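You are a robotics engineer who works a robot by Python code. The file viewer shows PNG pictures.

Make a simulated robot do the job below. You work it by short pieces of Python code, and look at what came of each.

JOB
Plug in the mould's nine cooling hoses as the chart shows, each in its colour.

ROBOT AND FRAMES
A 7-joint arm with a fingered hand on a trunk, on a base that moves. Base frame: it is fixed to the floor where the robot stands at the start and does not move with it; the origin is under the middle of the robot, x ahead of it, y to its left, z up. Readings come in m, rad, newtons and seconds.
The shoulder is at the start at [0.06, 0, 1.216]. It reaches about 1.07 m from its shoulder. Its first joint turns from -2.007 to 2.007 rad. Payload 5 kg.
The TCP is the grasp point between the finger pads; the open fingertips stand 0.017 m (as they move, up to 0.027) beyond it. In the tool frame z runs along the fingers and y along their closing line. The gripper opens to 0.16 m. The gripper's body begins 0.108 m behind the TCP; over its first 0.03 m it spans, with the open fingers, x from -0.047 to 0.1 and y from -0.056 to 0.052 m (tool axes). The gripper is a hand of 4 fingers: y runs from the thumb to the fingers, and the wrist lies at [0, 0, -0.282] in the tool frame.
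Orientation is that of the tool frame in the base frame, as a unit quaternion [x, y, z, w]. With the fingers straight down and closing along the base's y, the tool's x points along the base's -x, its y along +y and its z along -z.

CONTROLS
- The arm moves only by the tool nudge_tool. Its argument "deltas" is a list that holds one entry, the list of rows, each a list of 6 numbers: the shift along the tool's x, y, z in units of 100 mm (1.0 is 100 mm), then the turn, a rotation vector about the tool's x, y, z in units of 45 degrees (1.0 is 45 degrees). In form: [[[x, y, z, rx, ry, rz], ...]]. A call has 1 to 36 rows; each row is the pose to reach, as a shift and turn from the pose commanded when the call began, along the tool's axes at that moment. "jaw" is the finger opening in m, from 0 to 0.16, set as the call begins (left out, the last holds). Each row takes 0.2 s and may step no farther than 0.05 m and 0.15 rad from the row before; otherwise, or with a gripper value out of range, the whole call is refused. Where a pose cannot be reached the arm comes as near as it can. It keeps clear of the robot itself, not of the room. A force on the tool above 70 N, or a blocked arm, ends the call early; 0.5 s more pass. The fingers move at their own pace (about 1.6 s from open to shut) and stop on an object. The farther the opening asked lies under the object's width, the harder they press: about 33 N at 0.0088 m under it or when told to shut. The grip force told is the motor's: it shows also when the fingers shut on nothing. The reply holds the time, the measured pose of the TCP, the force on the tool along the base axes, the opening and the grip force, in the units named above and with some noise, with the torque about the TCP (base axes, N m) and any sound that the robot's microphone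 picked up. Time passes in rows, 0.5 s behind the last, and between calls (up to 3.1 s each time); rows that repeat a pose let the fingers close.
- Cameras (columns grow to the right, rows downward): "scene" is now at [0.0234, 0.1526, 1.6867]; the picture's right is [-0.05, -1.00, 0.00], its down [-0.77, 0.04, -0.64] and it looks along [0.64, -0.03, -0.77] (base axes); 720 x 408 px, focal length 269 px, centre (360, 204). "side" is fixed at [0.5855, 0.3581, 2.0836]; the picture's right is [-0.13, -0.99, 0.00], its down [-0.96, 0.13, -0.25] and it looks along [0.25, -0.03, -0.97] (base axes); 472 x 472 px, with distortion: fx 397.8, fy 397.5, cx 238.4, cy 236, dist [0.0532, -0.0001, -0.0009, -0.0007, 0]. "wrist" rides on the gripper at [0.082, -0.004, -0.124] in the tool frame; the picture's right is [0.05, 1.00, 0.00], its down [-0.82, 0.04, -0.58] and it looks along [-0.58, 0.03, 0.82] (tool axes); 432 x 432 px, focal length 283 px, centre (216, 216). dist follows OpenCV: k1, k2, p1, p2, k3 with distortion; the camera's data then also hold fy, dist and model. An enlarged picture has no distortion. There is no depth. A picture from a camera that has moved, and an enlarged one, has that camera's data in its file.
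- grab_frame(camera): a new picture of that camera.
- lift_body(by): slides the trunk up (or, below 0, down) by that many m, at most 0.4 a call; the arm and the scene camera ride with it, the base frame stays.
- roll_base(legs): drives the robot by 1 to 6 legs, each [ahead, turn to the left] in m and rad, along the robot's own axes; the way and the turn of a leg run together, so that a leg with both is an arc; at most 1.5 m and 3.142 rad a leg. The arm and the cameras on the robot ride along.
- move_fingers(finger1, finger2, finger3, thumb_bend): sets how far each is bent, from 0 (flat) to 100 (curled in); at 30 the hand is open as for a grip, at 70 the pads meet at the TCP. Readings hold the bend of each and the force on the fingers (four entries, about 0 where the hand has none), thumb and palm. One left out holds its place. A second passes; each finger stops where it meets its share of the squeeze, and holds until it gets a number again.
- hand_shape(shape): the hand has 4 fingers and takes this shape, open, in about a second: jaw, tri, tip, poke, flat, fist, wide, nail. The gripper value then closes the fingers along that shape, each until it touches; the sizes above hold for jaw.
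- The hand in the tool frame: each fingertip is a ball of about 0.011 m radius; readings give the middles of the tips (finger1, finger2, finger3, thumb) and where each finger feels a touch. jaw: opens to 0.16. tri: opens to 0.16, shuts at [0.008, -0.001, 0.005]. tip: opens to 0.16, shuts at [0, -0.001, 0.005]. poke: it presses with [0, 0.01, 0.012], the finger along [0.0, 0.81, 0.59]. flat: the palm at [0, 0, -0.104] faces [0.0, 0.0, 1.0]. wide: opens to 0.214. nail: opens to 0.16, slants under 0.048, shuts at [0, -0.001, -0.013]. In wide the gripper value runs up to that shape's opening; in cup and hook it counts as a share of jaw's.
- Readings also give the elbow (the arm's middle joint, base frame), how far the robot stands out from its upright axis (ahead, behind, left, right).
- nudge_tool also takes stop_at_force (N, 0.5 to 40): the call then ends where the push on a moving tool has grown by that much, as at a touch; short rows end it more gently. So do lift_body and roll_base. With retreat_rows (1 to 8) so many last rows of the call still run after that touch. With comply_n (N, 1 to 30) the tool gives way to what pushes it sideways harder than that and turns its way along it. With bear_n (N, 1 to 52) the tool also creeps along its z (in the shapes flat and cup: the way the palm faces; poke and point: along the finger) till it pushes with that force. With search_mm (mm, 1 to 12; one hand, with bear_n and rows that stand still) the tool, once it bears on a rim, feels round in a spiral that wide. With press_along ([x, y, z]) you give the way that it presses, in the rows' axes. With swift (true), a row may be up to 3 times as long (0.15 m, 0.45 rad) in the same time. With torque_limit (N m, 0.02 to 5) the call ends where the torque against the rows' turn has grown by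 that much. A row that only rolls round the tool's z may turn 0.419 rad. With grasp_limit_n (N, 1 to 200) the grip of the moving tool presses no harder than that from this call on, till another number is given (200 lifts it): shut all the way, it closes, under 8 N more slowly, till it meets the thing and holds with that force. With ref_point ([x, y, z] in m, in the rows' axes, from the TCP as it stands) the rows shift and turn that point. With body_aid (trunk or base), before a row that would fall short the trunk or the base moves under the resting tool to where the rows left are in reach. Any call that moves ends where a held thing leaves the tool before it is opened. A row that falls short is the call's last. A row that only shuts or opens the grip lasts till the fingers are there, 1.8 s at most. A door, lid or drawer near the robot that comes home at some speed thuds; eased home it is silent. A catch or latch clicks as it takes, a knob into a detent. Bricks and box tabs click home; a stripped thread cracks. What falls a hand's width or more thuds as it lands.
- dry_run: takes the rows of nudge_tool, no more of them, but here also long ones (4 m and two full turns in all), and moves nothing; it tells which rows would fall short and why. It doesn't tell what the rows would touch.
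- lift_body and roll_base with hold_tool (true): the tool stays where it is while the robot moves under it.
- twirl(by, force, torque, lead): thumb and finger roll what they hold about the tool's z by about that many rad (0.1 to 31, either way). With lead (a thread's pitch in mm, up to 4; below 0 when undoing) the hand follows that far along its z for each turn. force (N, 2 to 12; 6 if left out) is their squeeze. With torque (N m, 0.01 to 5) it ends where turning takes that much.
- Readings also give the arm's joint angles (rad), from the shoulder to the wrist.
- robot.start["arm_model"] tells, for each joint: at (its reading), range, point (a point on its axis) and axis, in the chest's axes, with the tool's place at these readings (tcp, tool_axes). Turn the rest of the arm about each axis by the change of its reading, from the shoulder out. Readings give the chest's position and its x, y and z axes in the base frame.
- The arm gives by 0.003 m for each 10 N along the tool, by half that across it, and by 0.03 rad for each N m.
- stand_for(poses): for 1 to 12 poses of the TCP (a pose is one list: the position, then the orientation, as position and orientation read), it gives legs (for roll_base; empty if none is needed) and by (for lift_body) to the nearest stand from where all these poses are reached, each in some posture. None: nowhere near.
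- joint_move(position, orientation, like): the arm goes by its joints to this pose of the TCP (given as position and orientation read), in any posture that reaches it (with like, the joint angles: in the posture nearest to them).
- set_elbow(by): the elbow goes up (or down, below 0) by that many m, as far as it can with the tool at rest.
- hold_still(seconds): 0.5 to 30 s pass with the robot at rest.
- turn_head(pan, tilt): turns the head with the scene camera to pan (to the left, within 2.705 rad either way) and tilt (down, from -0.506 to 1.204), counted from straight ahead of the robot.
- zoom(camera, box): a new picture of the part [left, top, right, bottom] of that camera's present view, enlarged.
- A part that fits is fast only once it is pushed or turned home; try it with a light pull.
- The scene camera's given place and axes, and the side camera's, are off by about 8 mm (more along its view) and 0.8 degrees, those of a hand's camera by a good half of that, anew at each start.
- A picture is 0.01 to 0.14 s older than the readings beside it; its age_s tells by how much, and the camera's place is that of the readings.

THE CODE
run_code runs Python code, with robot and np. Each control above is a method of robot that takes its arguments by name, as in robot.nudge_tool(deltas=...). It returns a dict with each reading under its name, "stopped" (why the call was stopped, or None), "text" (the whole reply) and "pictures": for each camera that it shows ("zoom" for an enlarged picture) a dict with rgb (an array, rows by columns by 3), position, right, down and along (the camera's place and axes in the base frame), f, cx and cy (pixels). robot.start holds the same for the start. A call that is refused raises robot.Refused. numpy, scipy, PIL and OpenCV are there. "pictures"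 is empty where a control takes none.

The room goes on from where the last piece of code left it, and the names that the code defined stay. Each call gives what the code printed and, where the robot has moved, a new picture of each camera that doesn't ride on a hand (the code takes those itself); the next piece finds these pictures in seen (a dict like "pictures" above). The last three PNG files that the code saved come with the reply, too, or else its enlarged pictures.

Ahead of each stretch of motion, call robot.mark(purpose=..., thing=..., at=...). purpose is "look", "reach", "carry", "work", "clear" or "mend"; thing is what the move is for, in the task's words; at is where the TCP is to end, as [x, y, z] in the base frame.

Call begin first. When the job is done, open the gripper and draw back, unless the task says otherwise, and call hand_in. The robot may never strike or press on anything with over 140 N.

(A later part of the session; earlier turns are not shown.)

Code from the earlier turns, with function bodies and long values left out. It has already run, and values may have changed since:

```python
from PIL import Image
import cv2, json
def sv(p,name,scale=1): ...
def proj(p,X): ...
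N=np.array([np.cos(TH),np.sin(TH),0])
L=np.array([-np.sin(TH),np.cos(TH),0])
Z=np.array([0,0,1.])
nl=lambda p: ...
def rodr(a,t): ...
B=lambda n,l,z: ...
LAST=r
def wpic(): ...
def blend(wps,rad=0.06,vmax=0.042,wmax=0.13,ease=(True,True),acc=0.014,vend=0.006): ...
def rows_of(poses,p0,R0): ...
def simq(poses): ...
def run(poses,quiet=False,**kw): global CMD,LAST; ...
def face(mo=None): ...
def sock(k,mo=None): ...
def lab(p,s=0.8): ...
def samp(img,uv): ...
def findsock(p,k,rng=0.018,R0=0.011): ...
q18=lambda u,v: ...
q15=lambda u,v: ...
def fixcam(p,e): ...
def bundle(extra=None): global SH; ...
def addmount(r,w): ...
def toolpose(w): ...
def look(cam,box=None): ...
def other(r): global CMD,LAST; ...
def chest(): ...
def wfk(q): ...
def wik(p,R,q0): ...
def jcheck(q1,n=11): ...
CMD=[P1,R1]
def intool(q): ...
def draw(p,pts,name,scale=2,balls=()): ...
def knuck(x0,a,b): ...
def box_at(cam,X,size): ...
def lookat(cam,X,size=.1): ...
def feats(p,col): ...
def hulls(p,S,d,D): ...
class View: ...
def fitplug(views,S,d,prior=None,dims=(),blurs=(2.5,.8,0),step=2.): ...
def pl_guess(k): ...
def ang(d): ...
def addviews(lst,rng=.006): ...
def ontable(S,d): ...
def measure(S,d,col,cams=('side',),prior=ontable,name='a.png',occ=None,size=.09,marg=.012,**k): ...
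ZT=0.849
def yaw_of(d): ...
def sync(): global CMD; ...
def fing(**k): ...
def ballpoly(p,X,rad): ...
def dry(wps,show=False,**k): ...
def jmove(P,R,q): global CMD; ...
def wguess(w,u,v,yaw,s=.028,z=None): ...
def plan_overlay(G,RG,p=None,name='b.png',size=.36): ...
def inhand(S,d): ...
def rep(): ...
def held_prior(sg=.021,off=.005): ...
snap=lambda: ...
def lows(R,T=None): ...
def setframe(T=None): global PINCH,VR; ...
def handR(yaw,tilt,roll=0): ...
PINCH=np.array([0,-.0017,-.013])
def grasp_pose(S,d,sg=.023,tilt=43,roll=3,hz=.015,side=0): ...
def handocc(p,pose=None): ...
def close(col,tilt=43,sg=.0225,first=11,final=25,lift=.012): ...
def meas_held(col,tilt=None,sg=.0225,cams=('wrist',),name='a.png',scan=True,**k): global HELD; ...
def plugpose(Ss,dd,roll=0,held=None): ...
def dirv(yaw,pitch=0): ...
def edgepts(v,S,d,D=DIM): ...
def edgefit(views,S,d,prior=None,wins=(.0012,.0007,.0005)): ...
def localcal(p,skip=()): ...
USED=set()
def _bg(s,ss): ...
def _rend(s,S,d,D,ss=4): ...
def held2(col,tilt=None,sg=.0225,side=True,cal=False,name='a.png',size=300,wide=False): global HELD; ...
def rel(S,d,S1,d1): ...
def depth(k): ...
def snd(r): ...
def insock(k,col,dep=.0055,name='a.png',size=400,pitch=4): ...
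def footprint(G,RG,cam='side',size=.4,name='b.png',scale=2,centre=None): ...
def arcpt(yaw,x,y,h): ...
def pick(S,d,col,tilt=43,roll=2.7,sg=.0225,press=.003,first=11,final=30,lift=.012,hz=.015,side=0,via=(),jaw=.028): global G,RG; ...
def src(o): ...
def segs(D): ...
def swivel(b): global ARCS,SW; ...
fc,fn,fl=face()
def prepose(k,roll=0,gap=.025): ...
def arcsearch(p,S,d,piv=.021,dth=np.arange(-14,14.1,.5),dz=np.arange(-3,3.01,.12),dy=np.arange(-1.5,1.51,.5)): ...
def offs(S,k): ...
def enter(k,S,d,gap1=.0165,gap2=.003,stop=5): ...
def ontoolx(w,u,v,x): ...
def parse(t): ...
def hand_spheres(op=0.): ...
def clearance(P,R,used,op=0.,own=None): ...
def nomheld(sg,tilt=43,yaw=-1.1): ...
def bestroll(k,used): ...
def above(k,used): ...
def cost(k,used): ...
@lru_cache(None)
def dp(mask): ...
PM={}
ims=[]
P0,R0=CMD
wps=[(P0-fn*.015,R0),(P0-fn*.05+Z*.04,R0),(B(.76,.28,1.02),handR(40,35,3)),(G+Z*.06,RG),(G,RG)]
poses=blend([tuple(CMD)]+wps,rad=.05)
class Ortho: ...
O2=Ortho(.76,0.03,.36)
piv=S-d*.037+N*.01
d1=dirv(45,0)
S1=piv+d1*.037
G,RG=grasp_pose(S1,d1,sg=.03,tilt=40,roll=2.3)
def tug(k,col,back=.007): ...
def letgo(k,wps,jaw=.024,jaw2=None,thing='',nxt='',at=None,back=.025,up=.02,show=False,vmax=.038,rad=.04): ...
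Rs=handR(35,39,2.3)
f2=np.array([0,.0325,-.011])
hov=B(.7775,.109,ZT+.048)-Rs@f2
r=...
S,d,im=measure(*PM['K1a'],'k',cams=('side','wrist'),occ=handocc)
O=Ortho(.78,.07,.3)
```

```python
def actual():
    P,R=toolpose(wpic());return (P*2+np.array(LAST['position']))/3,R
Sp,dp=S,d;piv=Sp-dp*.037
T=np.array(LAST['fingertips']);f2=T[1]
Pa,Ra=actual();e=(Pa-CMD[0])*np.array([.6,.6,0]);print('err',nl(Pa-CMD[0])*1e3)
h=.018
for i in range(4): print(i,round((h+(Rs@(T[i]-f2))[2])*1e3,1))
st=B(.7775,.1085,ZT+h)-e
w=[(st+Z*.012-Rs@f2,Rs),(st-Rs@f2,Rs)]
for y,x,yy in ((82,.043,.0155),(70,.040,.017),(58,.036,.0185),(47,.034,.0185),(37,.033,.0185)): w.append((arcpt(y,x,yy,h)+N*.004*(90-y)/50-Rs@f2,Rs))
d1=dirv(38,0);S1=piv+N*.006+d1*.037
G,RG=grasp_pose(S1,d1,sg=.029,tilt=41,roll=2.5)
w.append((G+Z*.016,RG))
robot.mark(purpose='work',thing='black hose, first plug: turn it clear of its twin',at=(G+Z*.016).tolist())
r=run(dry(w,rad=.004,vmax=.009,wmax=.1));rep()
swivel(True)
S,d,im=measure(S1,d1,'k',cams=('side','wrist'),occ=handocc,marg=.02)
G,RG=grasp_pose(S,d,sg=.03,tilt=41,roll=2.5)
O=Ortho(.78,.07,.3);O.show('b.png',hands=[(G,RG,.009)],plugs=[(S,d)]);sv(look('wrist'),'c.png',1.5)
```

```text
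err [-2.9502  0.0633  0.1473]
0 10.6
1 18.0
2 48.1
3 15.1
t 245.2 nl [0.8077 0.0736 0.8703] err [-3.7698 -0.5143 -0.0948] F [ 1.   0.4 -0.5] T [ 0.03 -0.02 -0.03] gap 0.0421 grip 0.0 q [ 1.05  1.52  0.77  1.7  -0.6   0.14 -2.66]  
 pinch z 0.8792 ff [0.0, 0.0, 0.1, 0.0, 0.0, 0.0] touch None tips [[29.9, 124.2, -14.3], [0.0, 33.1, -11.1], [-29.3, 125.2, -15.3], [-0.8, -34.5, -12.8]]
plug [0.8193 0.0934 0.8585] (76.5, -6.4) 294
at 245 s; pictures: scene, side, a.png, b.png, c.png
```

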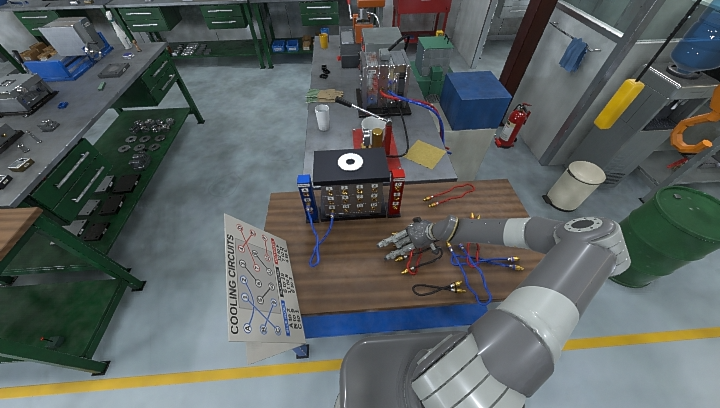

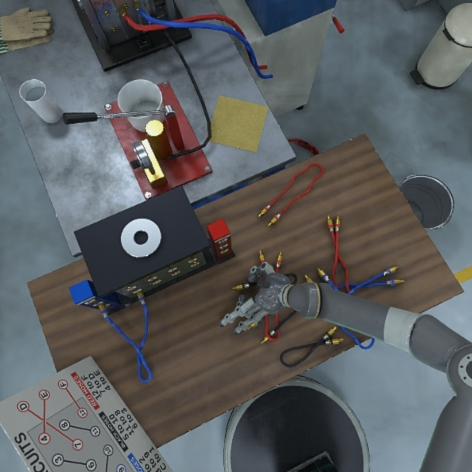

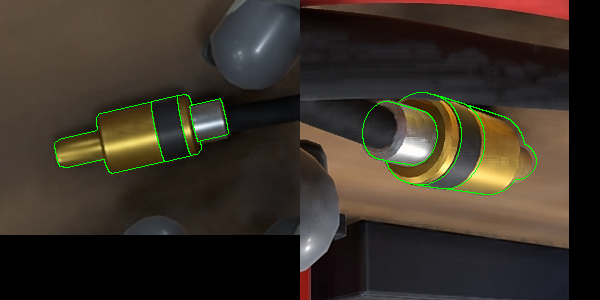

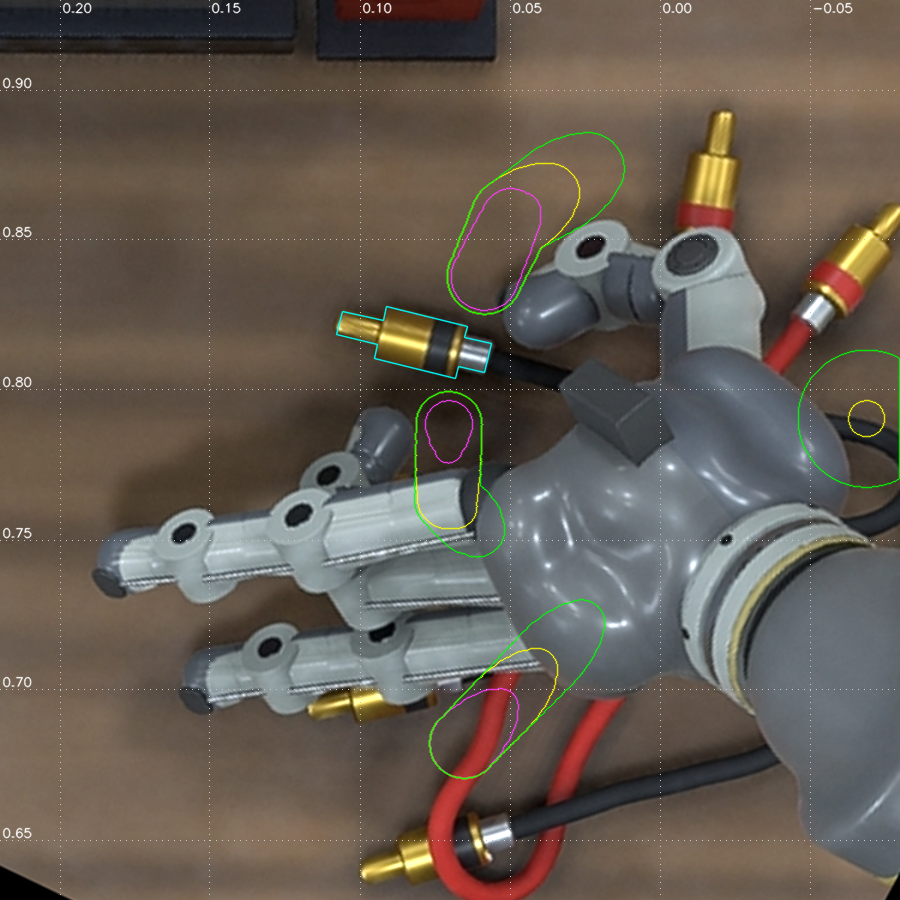

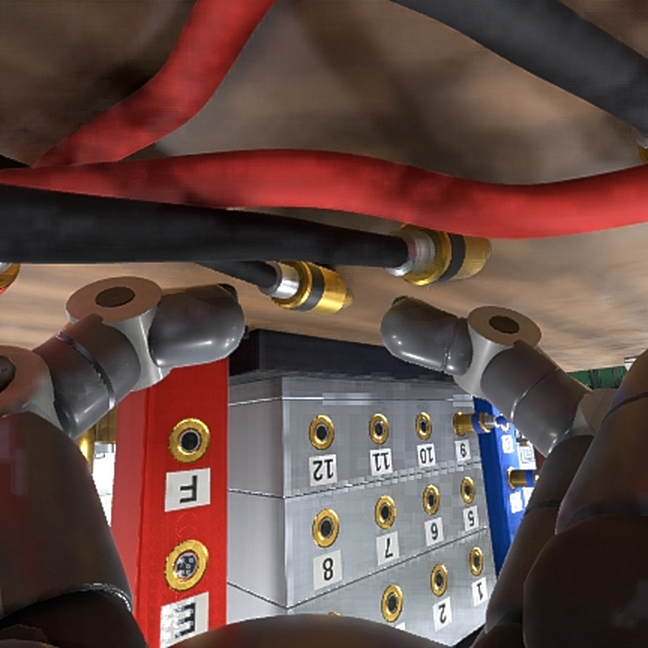

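```python
Sp,dp=S,d
def pinchpose(n,l,h,yaw,tilt=40,roll=2.4):
    R=handR(yaw,tilt,roll);return B(n,l,ZT+h)-R@PINCH,R
w=[pinchpose(.8185,.0805,.028,50),pinchpose(.8185,.0805,.017,50),pinchpose(.835,.076,.017,49),pinchpose(.848,.069,.017,47),pinchpose(.859,.0605,.017,45)]
d1=dirv(54,0);S1=B(.848,.081,ZT+.009)
G,RG=grasp_pose(S1,d1,sg=.028,tilt=41,roll=2.5)
w+=[pinchpose(.853,.063,.024,48),(G+Z*.016,RG)]
robot.mark(purpose='work',thing='black hose, first plug: shift it clear of its twin',at=(G+Z*.016).tolist())
r=run(dry(w,rad=.004,vmax=.009,wmax=.1),jaw=.028);rep()
swivel(False)
S,d,im=measure(S1,d1,'k',cams=('side','wrist'),occ=handocc,marg=.02)
G,RG=grasp_pose(S,d,sg=.03,tilt=41,roll=2.5)
O=Ortho(.78,.07,.3);O.show('b.png',hands=[(G,RG,.009)],plugs=[(S,d)]);sv(look('wrist'),'c.png',1.5)
```

```text
t 248.2 nl [0.8302 0.0672 0.8687] err [-3.9772  0.372  -1.6948] F [ 0.1 -0.  -0.2] T [ 0.03 -0.01 -0.02] gap 0.0278 grip 0.1 q [ 1.09  1.72  1.    1.43 -0.94  0.67 -2.95]  
 pinch z 0.8781 ff [0.2, 0.0, 0.0, 0.1, 0.0, 0.0] touch None tips [[30.3, 124.6, -15.4], [-0.3, 25.6, -11.9], [-30.4, 123.8, -14.1], [0.2, -27.5, -13.9]]
plug [0.8461 0.0828 0.858 ] (58.3, -7.2) 200
at 248 s; pictures: scene, side, a.png, b.png, c.png
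```

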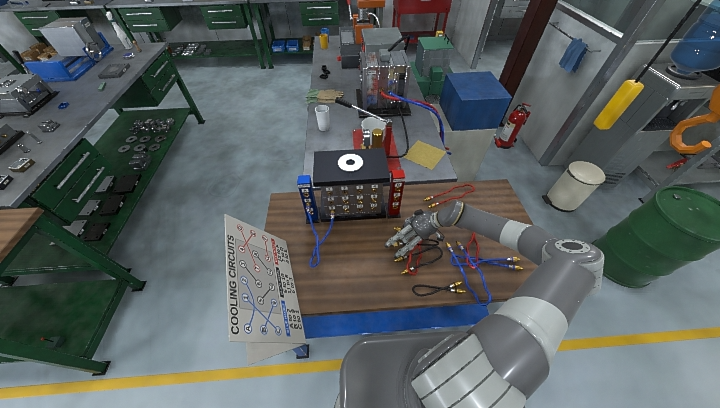

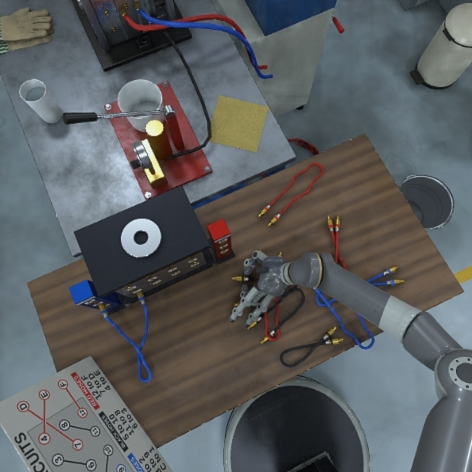

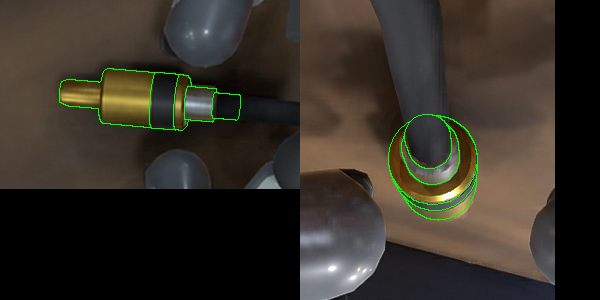

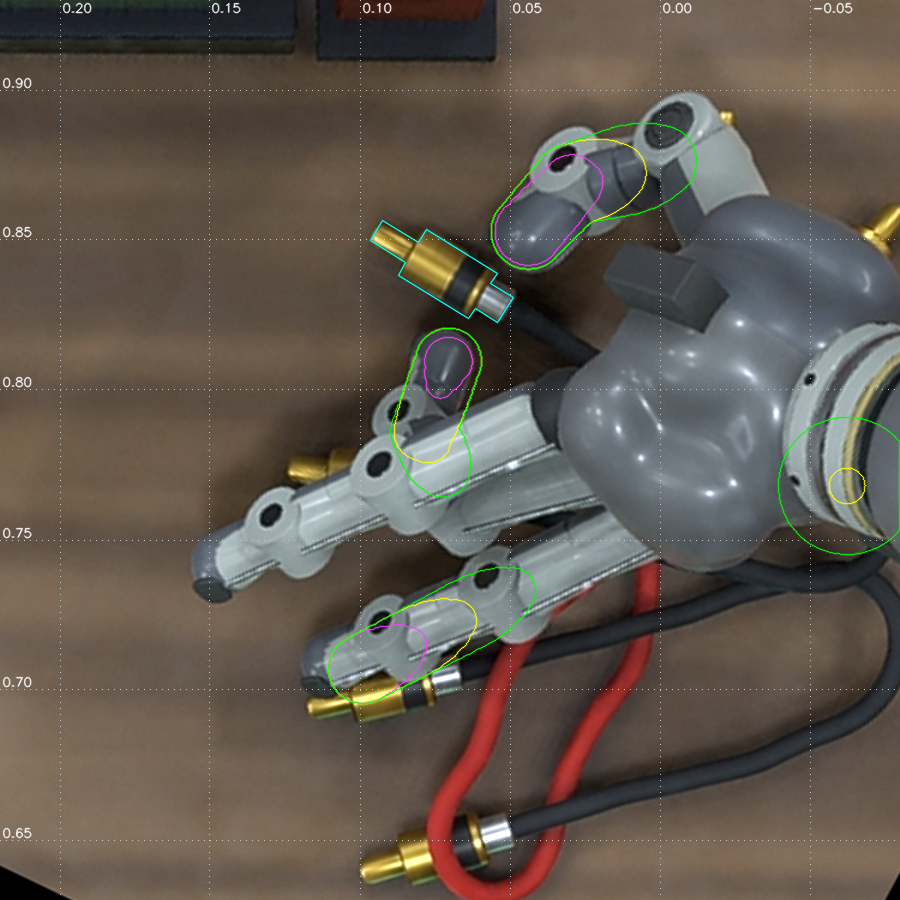

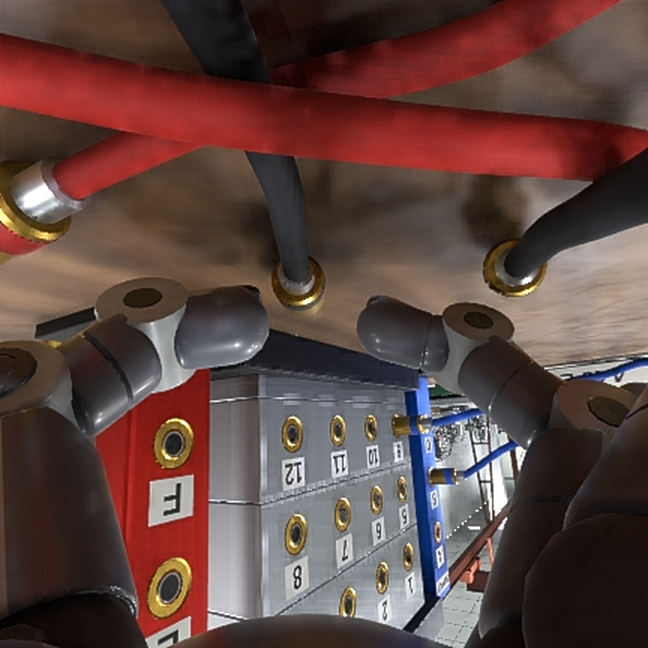

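```python
def pick(S,d,col,tilt=43,roll=2.7,sg=.03,press=.002,first=11,final=40,lift=.012,hz=.015,side=0,via=(),jaw=.028,yaw=None,comp=.8,f1max=None):
    global G,RG
    G,RG=grasp_pose(S,d,sg=sg,tilt=tilt,roll=roll,hz=hz,side=side)
    if yaw is not None:
        R2=handR(yaw,tilt,roll);G=G+RG@PINCH-R2@PINCH;RG=R2
    e=(actual()[0]-CMD[0])*np.array([1,1,0])*comp;G0=G;G=G-e
    kw={} if abs(LAST['finger_gap']-jaw)<.003 else dict(jaw=jaw)
    r=run(dry(list(via)+[(G+Z*.008,RG),(G-Z*press,RG)],rad=.004,vmax=.008 if not via else .015,wmax=.1),**kw);rep()
    P,R=actual();pz=(P+R@PINCH)[2];d_=d*[1,1,0];print('pinch off: ahead %.1f left %.1f'%((P-G0)@d_*1e3,(P-G0)@np.cross(Z,d_)*1e3))
    if pz>ZT+hz+.0032 or r['finger forces'][4]<.8 or r['finger forces'][1]>1.5: print('NOT SEATED',pz);return False
    return close(col,tilt,sg,first,final,lift)
robot.mark(purpose='reach',thing='black hose, first plug',at=G.tolist())
ok=pick(S,d,'k',tilt=41,roll=2.5,sg=.029,yaw=53)
if ok: S,d,im=held2('k',tilt=43,sg=.029,cal=False,size=450)
sv(look('wrist'),'b.png',1.5)
```

```text
t 249.4 nl [0.8324 0.0647 0.8554] err [-3.751  -1.5433  3.0052] F [0.6 0.3 8.1] T [-0.03  0.09  0.02] gap 0.0282 grip 0.1 q [ 1.08  1.74  0.99  1.39 -0.94  0.66 -2.96]  
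 pinch z 0.8650 ff [1.9, 0.0, 0.0, 0.0, 6.5, 0.0] touch [[0.0356, 0.1249, -0.0102], None, None, [0.0076, -0.0271, -0.003]] tips [[30.2, 125.6, -15.5], [-0.3, 25.6, -11.9], [-30.4, 123.8, -14.1], [0.1, -26.2, -14.0]]
pinch off: ahead -1.1 left -1.2
 pinch z 0.8645 ff [3.9, 7.7, 0.0, 0.0, 12.1, 0.0] touch [[0.0359, 0.1233, -0.0078], [-0.0053, 0.0064, -0.003], None, [-0.001, -0.015, -0.0037]] tips [[29.4, 123.9, -14.5], [-0.2, 13.9, -12.1], [-29.7, 108.8, -2.6], [0.7, -19.5, -15.3]]
 pinch z 0.8774 ff [4.4, 26.5, 0.0, 0.0, 27.3, 0.1] touch [[0.0356, 0.1004, 0.0072], [-0.0045, 0.0071, -0.001], None, [-0.0049, -0.0109, -0.0018]] tips [[29.8, 101.8, 1.4], [0.0, 13.5, -10.6], [-29.7, 94.9, 3.3], [0.4, -18.8, -12.8]]
 pinch z 0.8757 ff [0.0, 26.2, 0.0, 0.1, 26.9, 0.0] touch [None, [-0.0035, 0.0069, -0.0013], None, [-0.0047, -0.0114, -0.0013]] tips [[30.0, 126.2, -16.7], [0.0, 13.5, -10.6], [-29.9, 126.1, -15.8], [0.4, -18.8, -12.8]]
plug [0.8474 0.0859 0.8703] (58.0, -0.5) ((31.4, -0.25, -0.7, 0.0, 'alt', 24.1, 3.0),) | pinch back 32.1 up 4.0, y -0.7, tilt 41.8 yaw 2.9
at 255 s; pictures: scene, side, a.png, b.png
```

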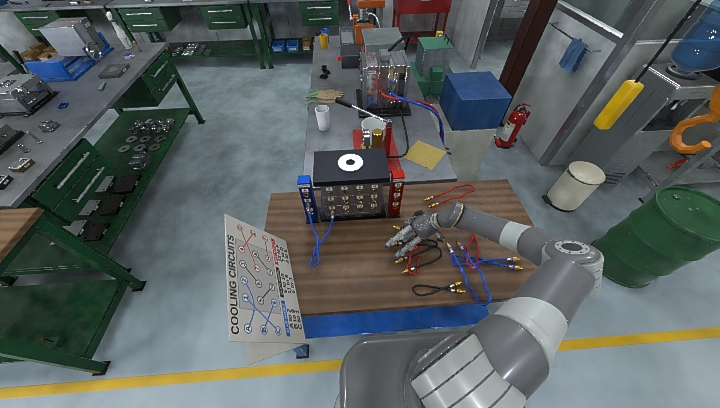

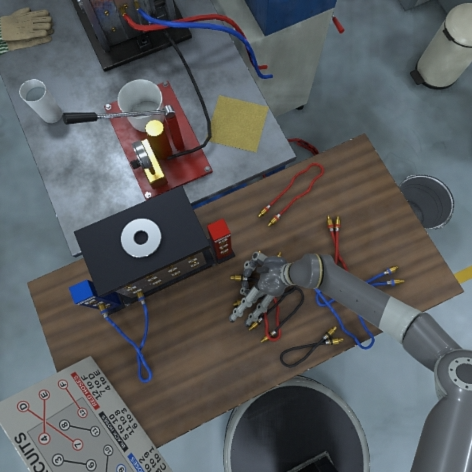

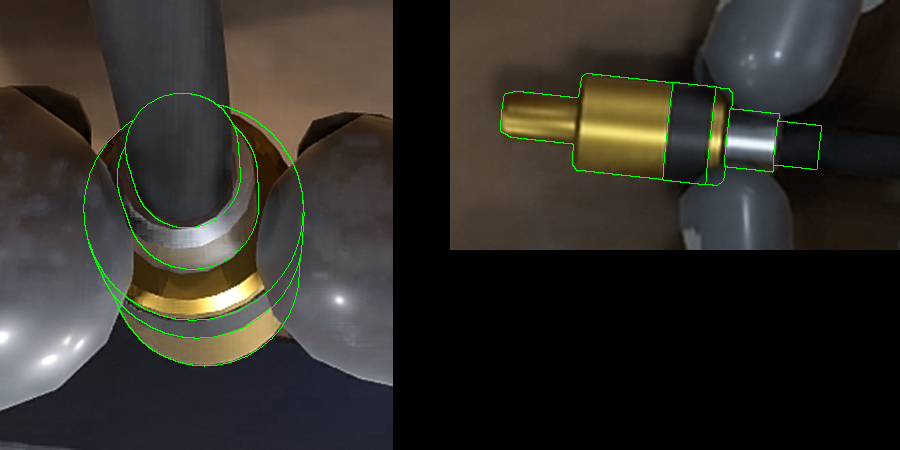

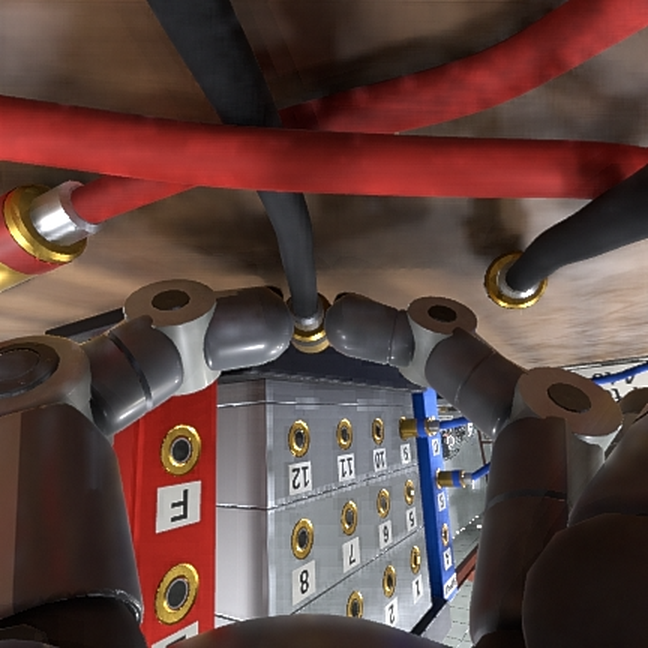

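```python
def atplug(n,l,h,yaw,pitch=0,roll=5): return plugpose(B(n,l,ZT+h),dirv(yaw,pitch),roll)
wps=[atplug(.845,.10,.045,56,3),atplug(.82,.18,.055,55,5),atplug(.79,.31,.06,55,5)]
robot.mark(purpose='carry',thing='black hose, first plug: draw it out of the tangle, to port 10',at=wps[-1][0].tolist())
r=run(dry(wps,rad=.03,vmax=.022,show=True));rep()
O=Ortho(.76,.12,.5);O.show('a.png')
S,d,im=held2('k',name='b.png')
```

```text
12 rows
[[ 1.11  1.72  1.01  1.46 -0.93  0.62 -2.92  0.  ]
 [ 1.11  1.68  0.97  1.64 -0.93  0.42 -2.74  0.  ]
 [ 1.01  1.61  0.89  1.76 -0.9   0.19 -2.53  0.  ]
 [ 0.83  1.51  0.78  1.85 -0.8  -0.05 -2.35  0.  ]]
t 258.2 nl [0.7715 0.2904 0.9022] err [-3.8614 -0.9014 -0.3458] F [-0.1  0.1 -1.6] T [ 0.03 -0.02  0.02] gap 0.1335 grip 27.2 q [ 0.73  1.45  0.72  1.89 -0.72 -0.17 -2.27]  
 pinch z 0.9116 ff [0.0, 26.6, 0.0, 0.1, 27.7, 0.1] touch [None, [-0.0042, 0.007, -0.0008], None, [-0.0056, -0.0102, -0.0013]] tips [[29.8, 125.5, -15.6], [-0.1, 13.3, -10.9], [-29.9, 126.1, -15.8], [0.4, -18.8, -12.8]]
plug [0.788  0.3097 0.912 ] (56.7, 13.3) ((28.5, 4.0, -1.2, 0.0, 'alt', 28.3, 0.0),) | pinch back 32.5 up 6.2, y -0.8, tilt 33.5 yaw 5.4
at 258 s; pictures: scene, side, a.png, b.png
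```

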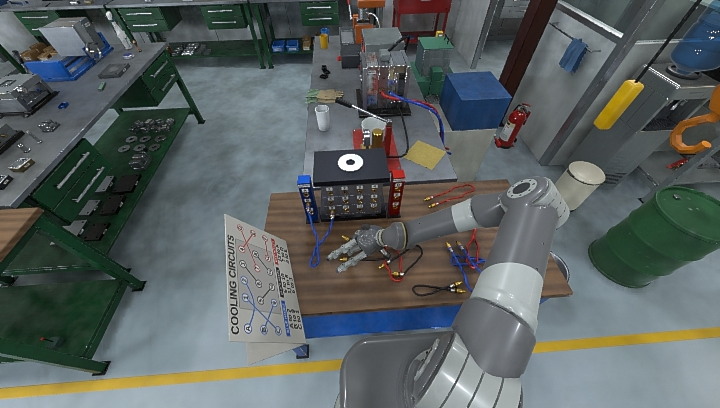

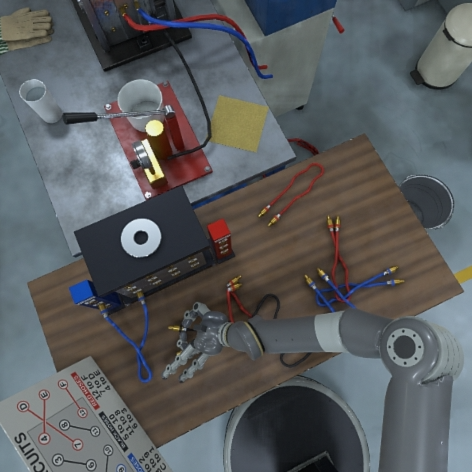

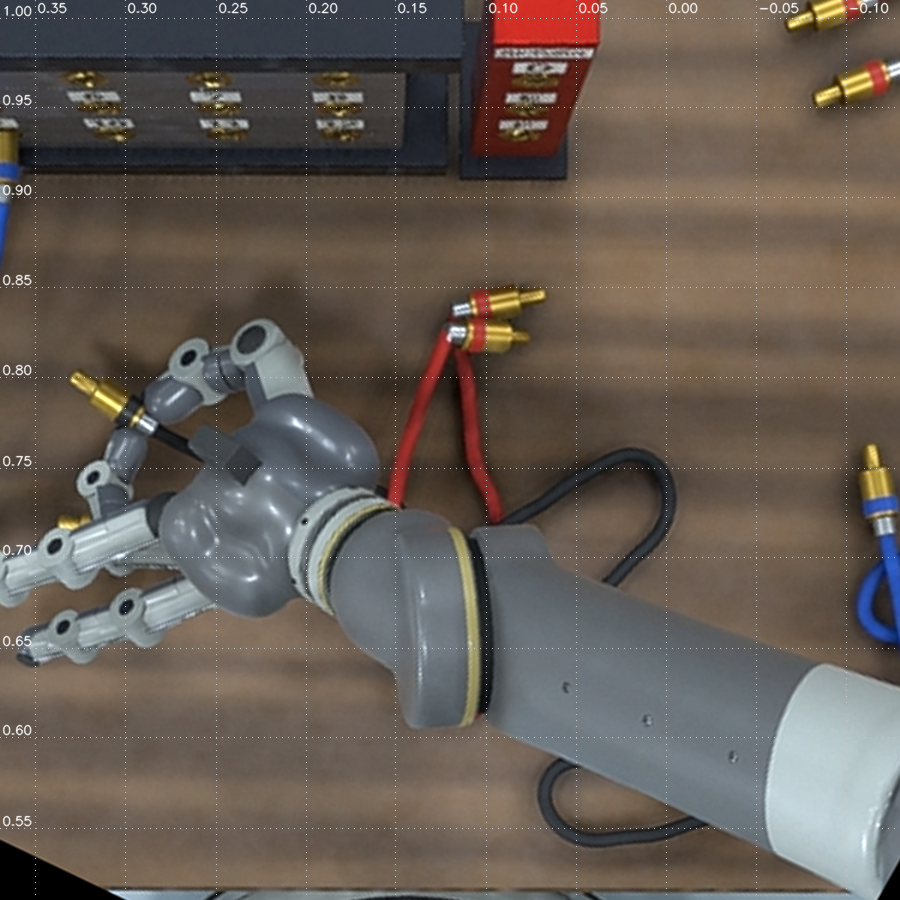

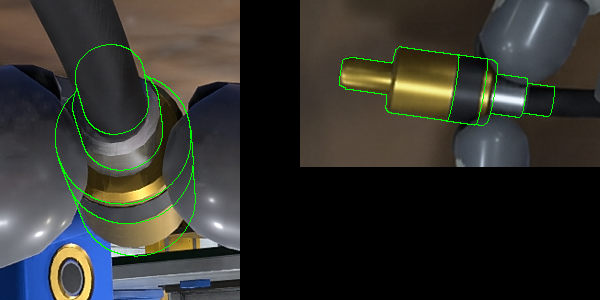

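```python
sv(lookat('scene',B(.74,.17,ZT+.01),.45),'a.png',1.6);sv(look('wrist'),'b.png',2);sv(lookat('side',B(.79,.12,ZT+.01),.2),'c.png',2)
```

```text
at 258 s; pictures: a.png, b.png, c.png
```

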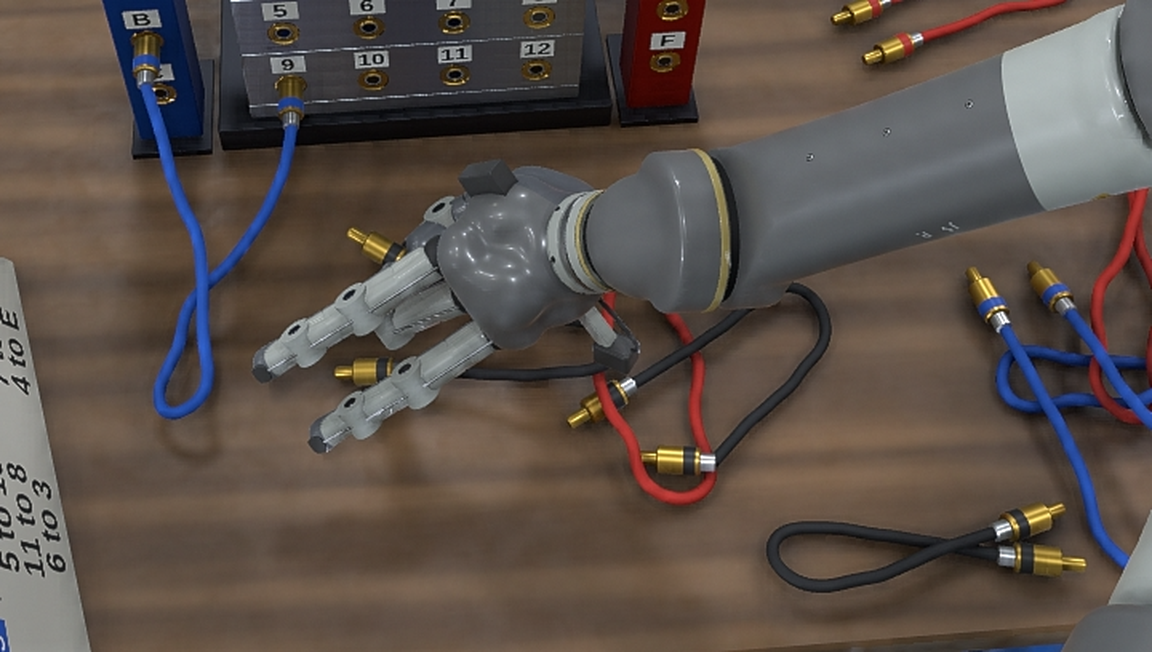

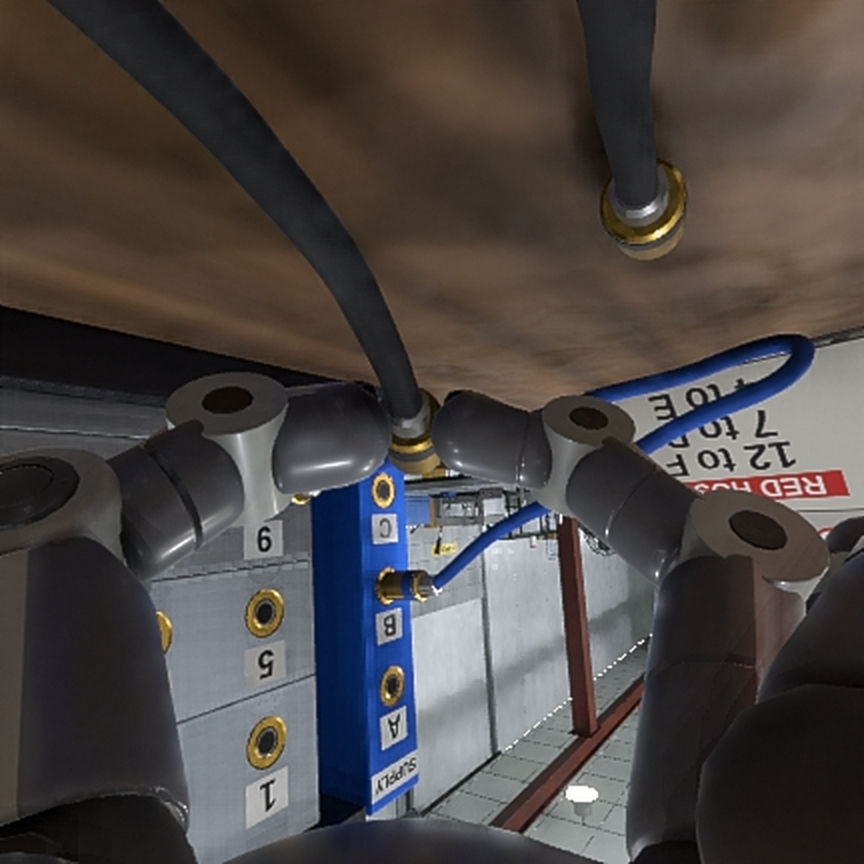

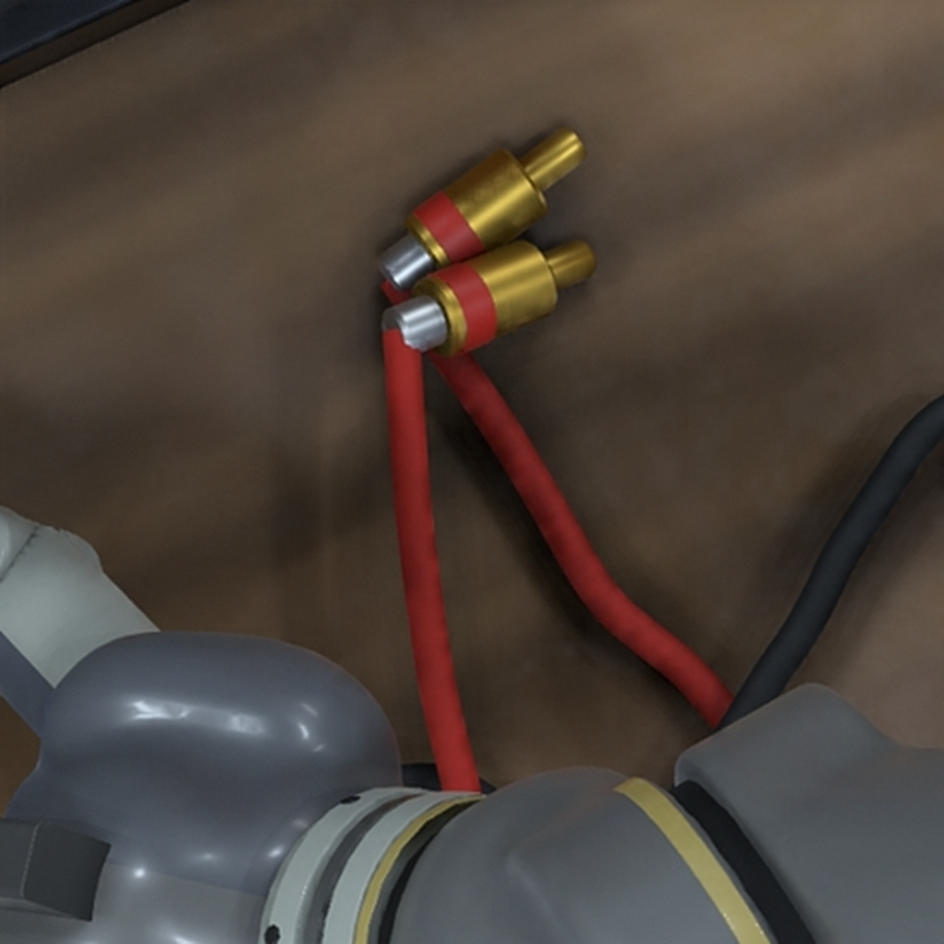

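```python
S,d,im=held2('k',tilt=38,sg=.032,name='c.png',size=400)
Pp,Rp=prepose('10',roll=15,gap=.027)
robot.mark(purpose='carry',thing='black hose, first plug, to port 10',at=(Pp+fn*.027).tolist())
wps=[atplug(.84,.305,.072,25,2,12),(Pp-fn*.02+Z*.002,Rp),(Pp,Rp)]
r=run(dry(wps,rad=.02,vmax=.02,wmax=.12,show=True));rep()
S,d,im=held2('k',cal=True,size=450)
print('off',offs(S,'10'),'tip',offs(S+d*.014,'10'))
O=Ortho(.76,.22,.45);O.show('b.png')
```

```text
plug [0.7881 0.3099 0.9121] (56.6, 13.2) ((28.8, 0.0, -0.5, 0.0, 'alt', 27.9, -3.75),) | pinch back 32.7 up 6.2, y -0.7, tilt 33.6 yaw 5.3
11 rows
[[ 0.67  1.41  0.68  1.89 -0.61 -0.24 -2.22  0.  ]
 [ 0.44  1.26  0.56  1.92 -0.15 -0.39 -2.05  0.  ]
 [ 0.25  1.19  0.48  1.89  0.24 -0.47 -1.89  0.  ]
 [ 0.11  1.18  0.42  1.8   0.56 -0.52 -1.78  0.  ]]
t 260.8 nl [0.8658 0.3    0.9107] err [-4.8223 -1.5839 -0.2199] F [ 0.3 -1.5 -1.7] T [-0.04 -0.05  0.05] gap 0.1333 grip 27.6 q [ 0.11  1.18  0.42  1.78  0.59 -0.49 -1.82]  
 pinch z 0.9214 ff [0.0, 26.8, 0.1, 0.1, 28.3, 0.1] touch [None, [-0.0053, 0.0055, -0.0006], None, [-0.0037, -0.0111, -0.0011]] tips [[29.8, 125.5, -15.6], [-0.2, 12.6, -10.5], [-29.9, 126.1, -15.8], [0.4, -18.8, -12.8]]
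sockets 3 [0.4 0.9] [0.1 0.2]
plug [0.8916 0.2986 0.9126] (1.3, -0.8) ((31.3, -0.25, 0.3, 0.0, 'alt', 22.7, 3.0),) | pinch back 32.6 up 6.0, y -1.7, tilt 34.3 yaw 6.9
off [-32.   -0.8  -1.4] tip [-18.   -0.4  -1.6]
at 262 s; pictures: scene, side, c.png, a.png, b.png
```

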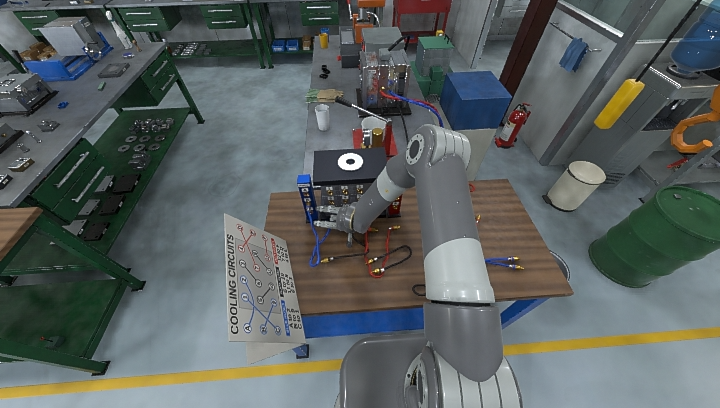

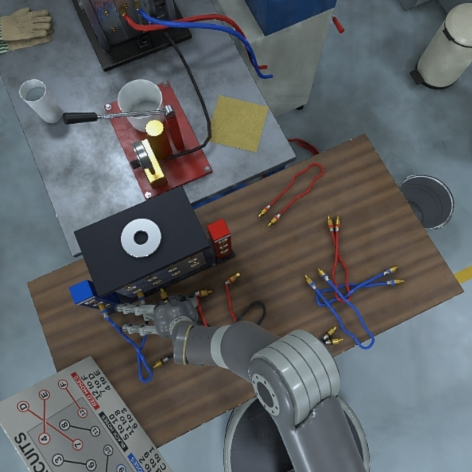

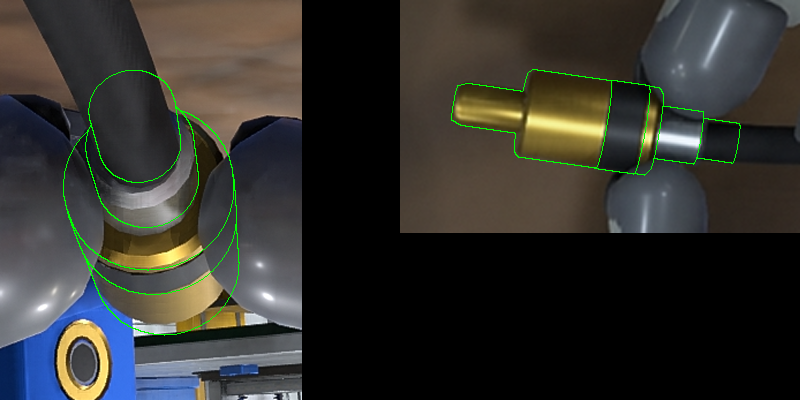

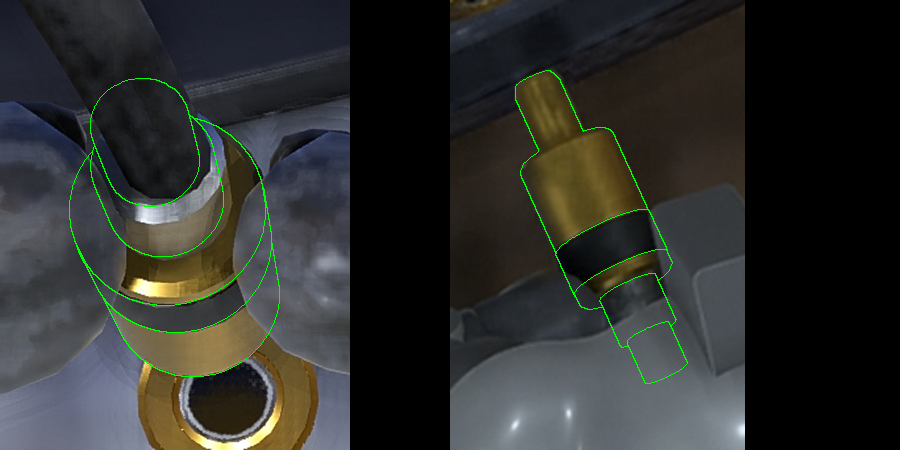

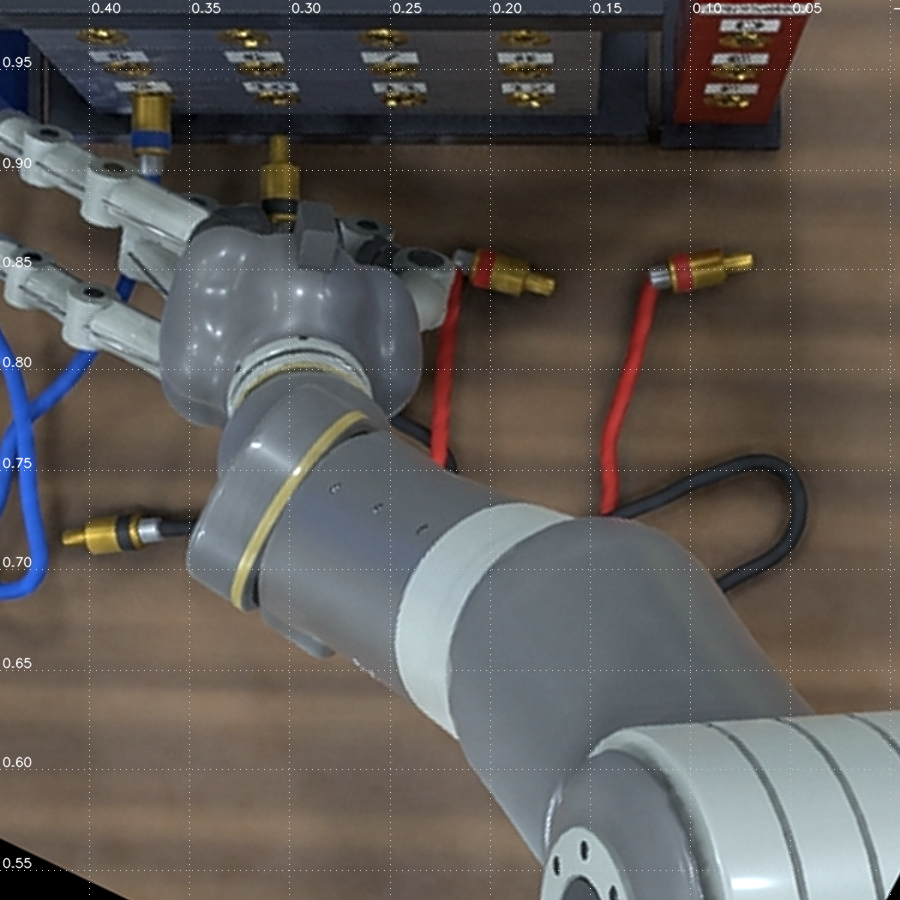

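```python
def tiprel(S,d,tip,d1): return rel(S,d,tip-d1*.014,d1)
def f3gap(P,R): return (fc-(P+R@np.array([-.03,.126,-.016])))@fn-.0115
y0=ang(fn)[0]
P1,R1=tiprel(S,d,sock('10')-fn*.003,dirv(y0+4,2.5))
print('f3 gap',f3gap(P1+actual()[0]-CMD[0],R1),clearance(P1,R1,USED)[:3])
robot.mark(purpose='work',thing='black hose plug, port 10',at=(P1+fn*.017).tolist())
r=run(dry([(P1,R1)],vmax=.008));rep()
S,d,im=held2('k',cal=True,size=450)
print('off',offs(S,'10'),'tip',offs(S+d*.014,'10'),'f3 gap',f3gap(*actual()))
```

```text
f3 gap 0.0121274695468949 [(np.float64(0.013766813847636561), 'f3-mfL'), (np.float64(0.014957550595298139), 'f3-face'), (np.float64(0.016280979601031143), 'f2-9')]
t 262.4 nl [0.8828 0.3    0.9106] err [-2.8556 -0.5193  0.1282] F [-0.8  0.1 -1. ] T [ 0.   -0.03  0.04] gap 0.1333 grip 27.5 q [ 0.16  1.22  0.46  1.76  0.48 -0.54 -1.81]  
 pinch z 0.9206 ff [0.0, 26.6, 0.0, 0.0, 28.2, 0.1] touch [None, [-0.0053, 0.0062, -0.0009], None, [-0.0042, -0.011, -0.0011]] tips [[29.8, 125.5, -15.6], [-0.2, 12.6, -10.5], [-29.9, 126.1, -15.8], [0.4, -18.8, -12.8]]
sockets 2 [-0.   0.9] [0.1 0. ]
plug [0.9073 0.2968 0.9139] (2.1, 2.0) ((34.0, 0.25, 0.0, 0.0, 'alt', 27.1, 3.5),) | pinch back 32.5 up 5.8, y -1.2, tilt 34.7 yaw 5.1
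off [-16.3  -2.5  -0. ] tip [-2.3 -1.9  0.5] f3 gap 0.010214491164360195
at 263 s; pictures: scene, side, a.png
```

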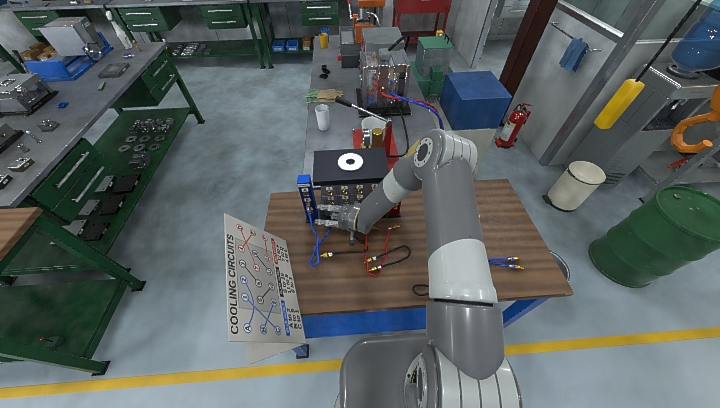

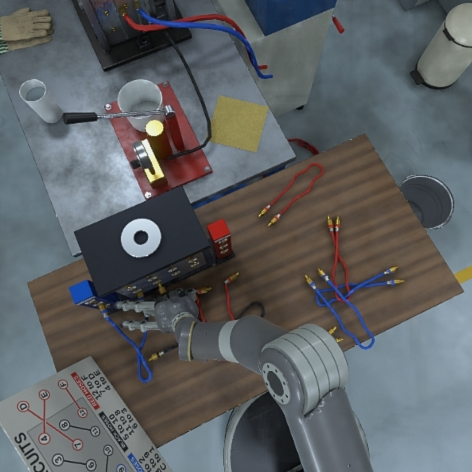

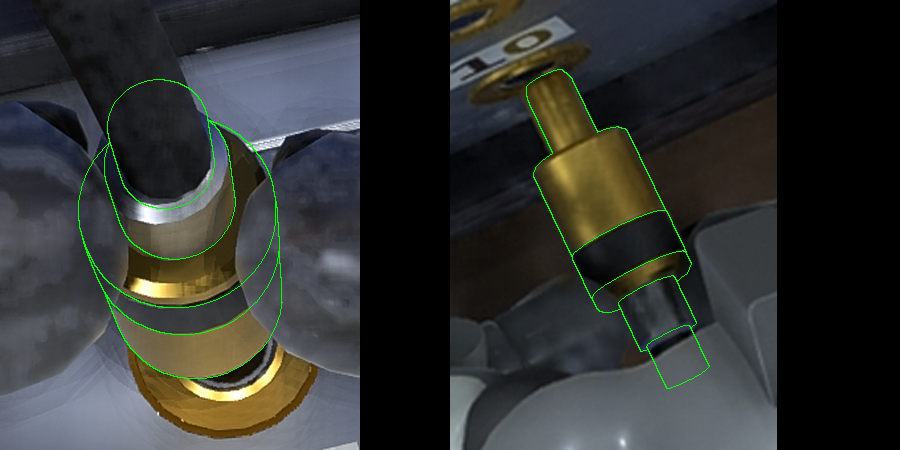

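```python
def feed(k,S,d,dyaw=0,dpitch=0,gap2=.005,stop=6,lat=0):
    P0,R0=CMD[0].copy(),CMD[1].copy();tip=S+d*.014;M=S-d*.023;c=sock(k)
    perp=lambda v:v-fn*(v@fn)
    e1=-perp(tip-c)+fl*lat;e2=-perp(M-c)+fl*lat;g=(c-S)@fn;ps=[]
    gs=[x for x in (.024,.0195,.0155) if x<g-.001]+[.0135,.0115,.0095,.0075,gap2]
    for i,gg in enumerate(gs):
        t=float(np.clip((.012-gg)/(.012-.006),0,1));a=min(1,(i+1)/max(1,len(gs)-5))
        Rm=rodr(Z,np.radians(dyaw*t))@rodr(fl,-np.radians(dpitch*t))
        ps.append((M+fn*(g-gg)+e1*a*(1-t)+e2*t+Rm@(P0-M),Rm@R0))
    r=run(ps,stop_at_force=stop);snd(r);return r
r=feed('10',S,d,dyaw=4.5,dpitch=4,lat=-.0004);rep()
print('f3 gap',f3gap(*actual()))
S,d,m=insock('10','k',pitch=2)
```

```text
t 264.1 nl [0.8889 0.3002 0.9107] err [0. 0. 0.] F [ 0.4  0.2 -1. ] T [ 0.03 -0.04  0.01] gap 0.1334 grip 29.2 q [ 0.18  1.24  0.47  1.75  0.43 -0.55 -1.81] STOP stopped in row 5: the force on the tool changed by as much as was asked; the commanded pose now lies on the row's line, as far along as the tool got 
  >> ["stopped in row 5: the force on the tool changed by as much as was asked; the commanded pose now lies on the row's line, as far along as the tool got"]
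 pinch z 0.9191 ff [0.0, 26.9, 0.0, 0.0, 29.9, 0.0] touch [None, [-0.0033, 0.0057, -0.0003], None, [-0.0035, -0.0111, -0.0007]] tips [[29.8, 125.5, -15.6], [-0.2, 12.6, -10.5], [-29.9, 126.1, -15.8], [0.4, -18.8, -12.8]]
f3 gap 0.010277456356889137
sockets 2 [-0.2  0.2] [0.2 0. ]
gap 10.2 mm dir (0.7, 4.8) (19.9, 2.400000000000011, 0.8, -0.8, 'alt', 17.1, -7.599999999999998) pinch back 33.8 left -1.8 up 6.8
at 264 s; pictures: scene, side, a.png
```

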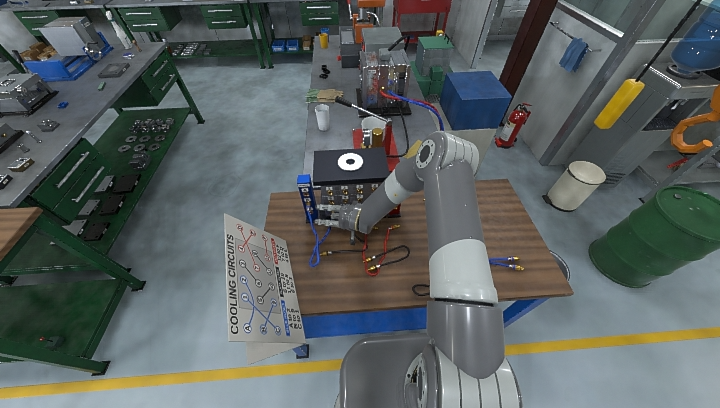

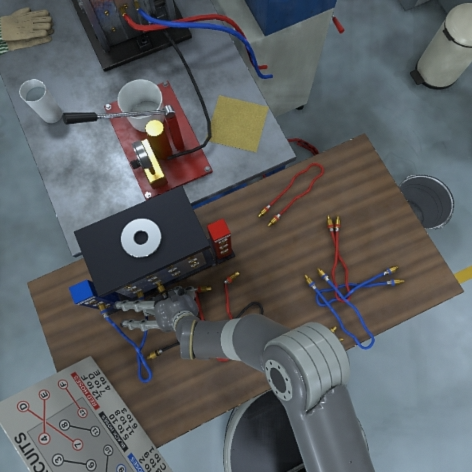

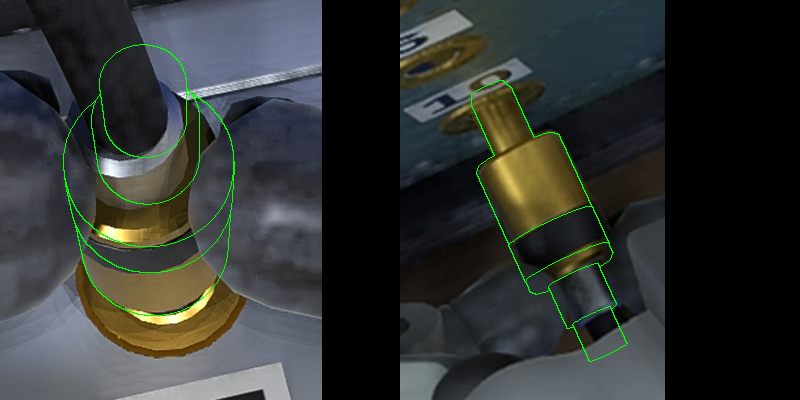

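```python
P0,R0=CMD[0].copy(),CMD[1].copy()
r=run([(P0+(Z*.003+fl*.002)*a+fn*x,R0) for a,x in ((.5,.001),(1,.0025),(1.1,.005),(1.2,.007))],stop_at_force=14);snd(r);rep()
print('f3 gap',f3gap(*actual()))
S,d,im=held2('k',cal=True,size=450,name='b.png');print('off',offs(S,'10'),'tip',offs(S+d*.014,'10'))
```

```text
t 265.4 nl [0.8915 0.3005 0.9111] err [-4.389  -2.0617 -3.2   ] F [-5.2 -4.7 -3.2] T [ 0.04  0.02 -0.07] gap 0.1335 grip 28.6 q [ 0.17  1.23  0.46  1.74  0.44 -0.53 -1.81]  
 pinch z 0.9214 ff [0.0, 25.8, 0.0, 0.1, 32.0, 0.0] touch [None, [-0.0018, 0.0068, -0.0022], None, [-0.0024, -0.0115, -0.0016]] tips [[29.8, 125.5, -15.6], [-0.2, 12.6, -10.5], [-29.9, 126.1, -15.8], [0.4, -18.8, -12.8]]
f3 gap 0.006600326709992735
sockets 2 [0.1 0.9] [0.1 0.1]
plug [0.9169 0.2989 0.9142] (1.5, 2.8) ((32.5, 0.75, -0.5, 0.0, 'alt', 20.7, 4.0),) | pinch back 33.8 up 6.7, y -2.2, tilt 34.6 yaw 2.8
off [-6.7 -0.3  0.2] tip [7.2 0.1 0.9]
at 265 s; pictures: scene, side, b.png
```

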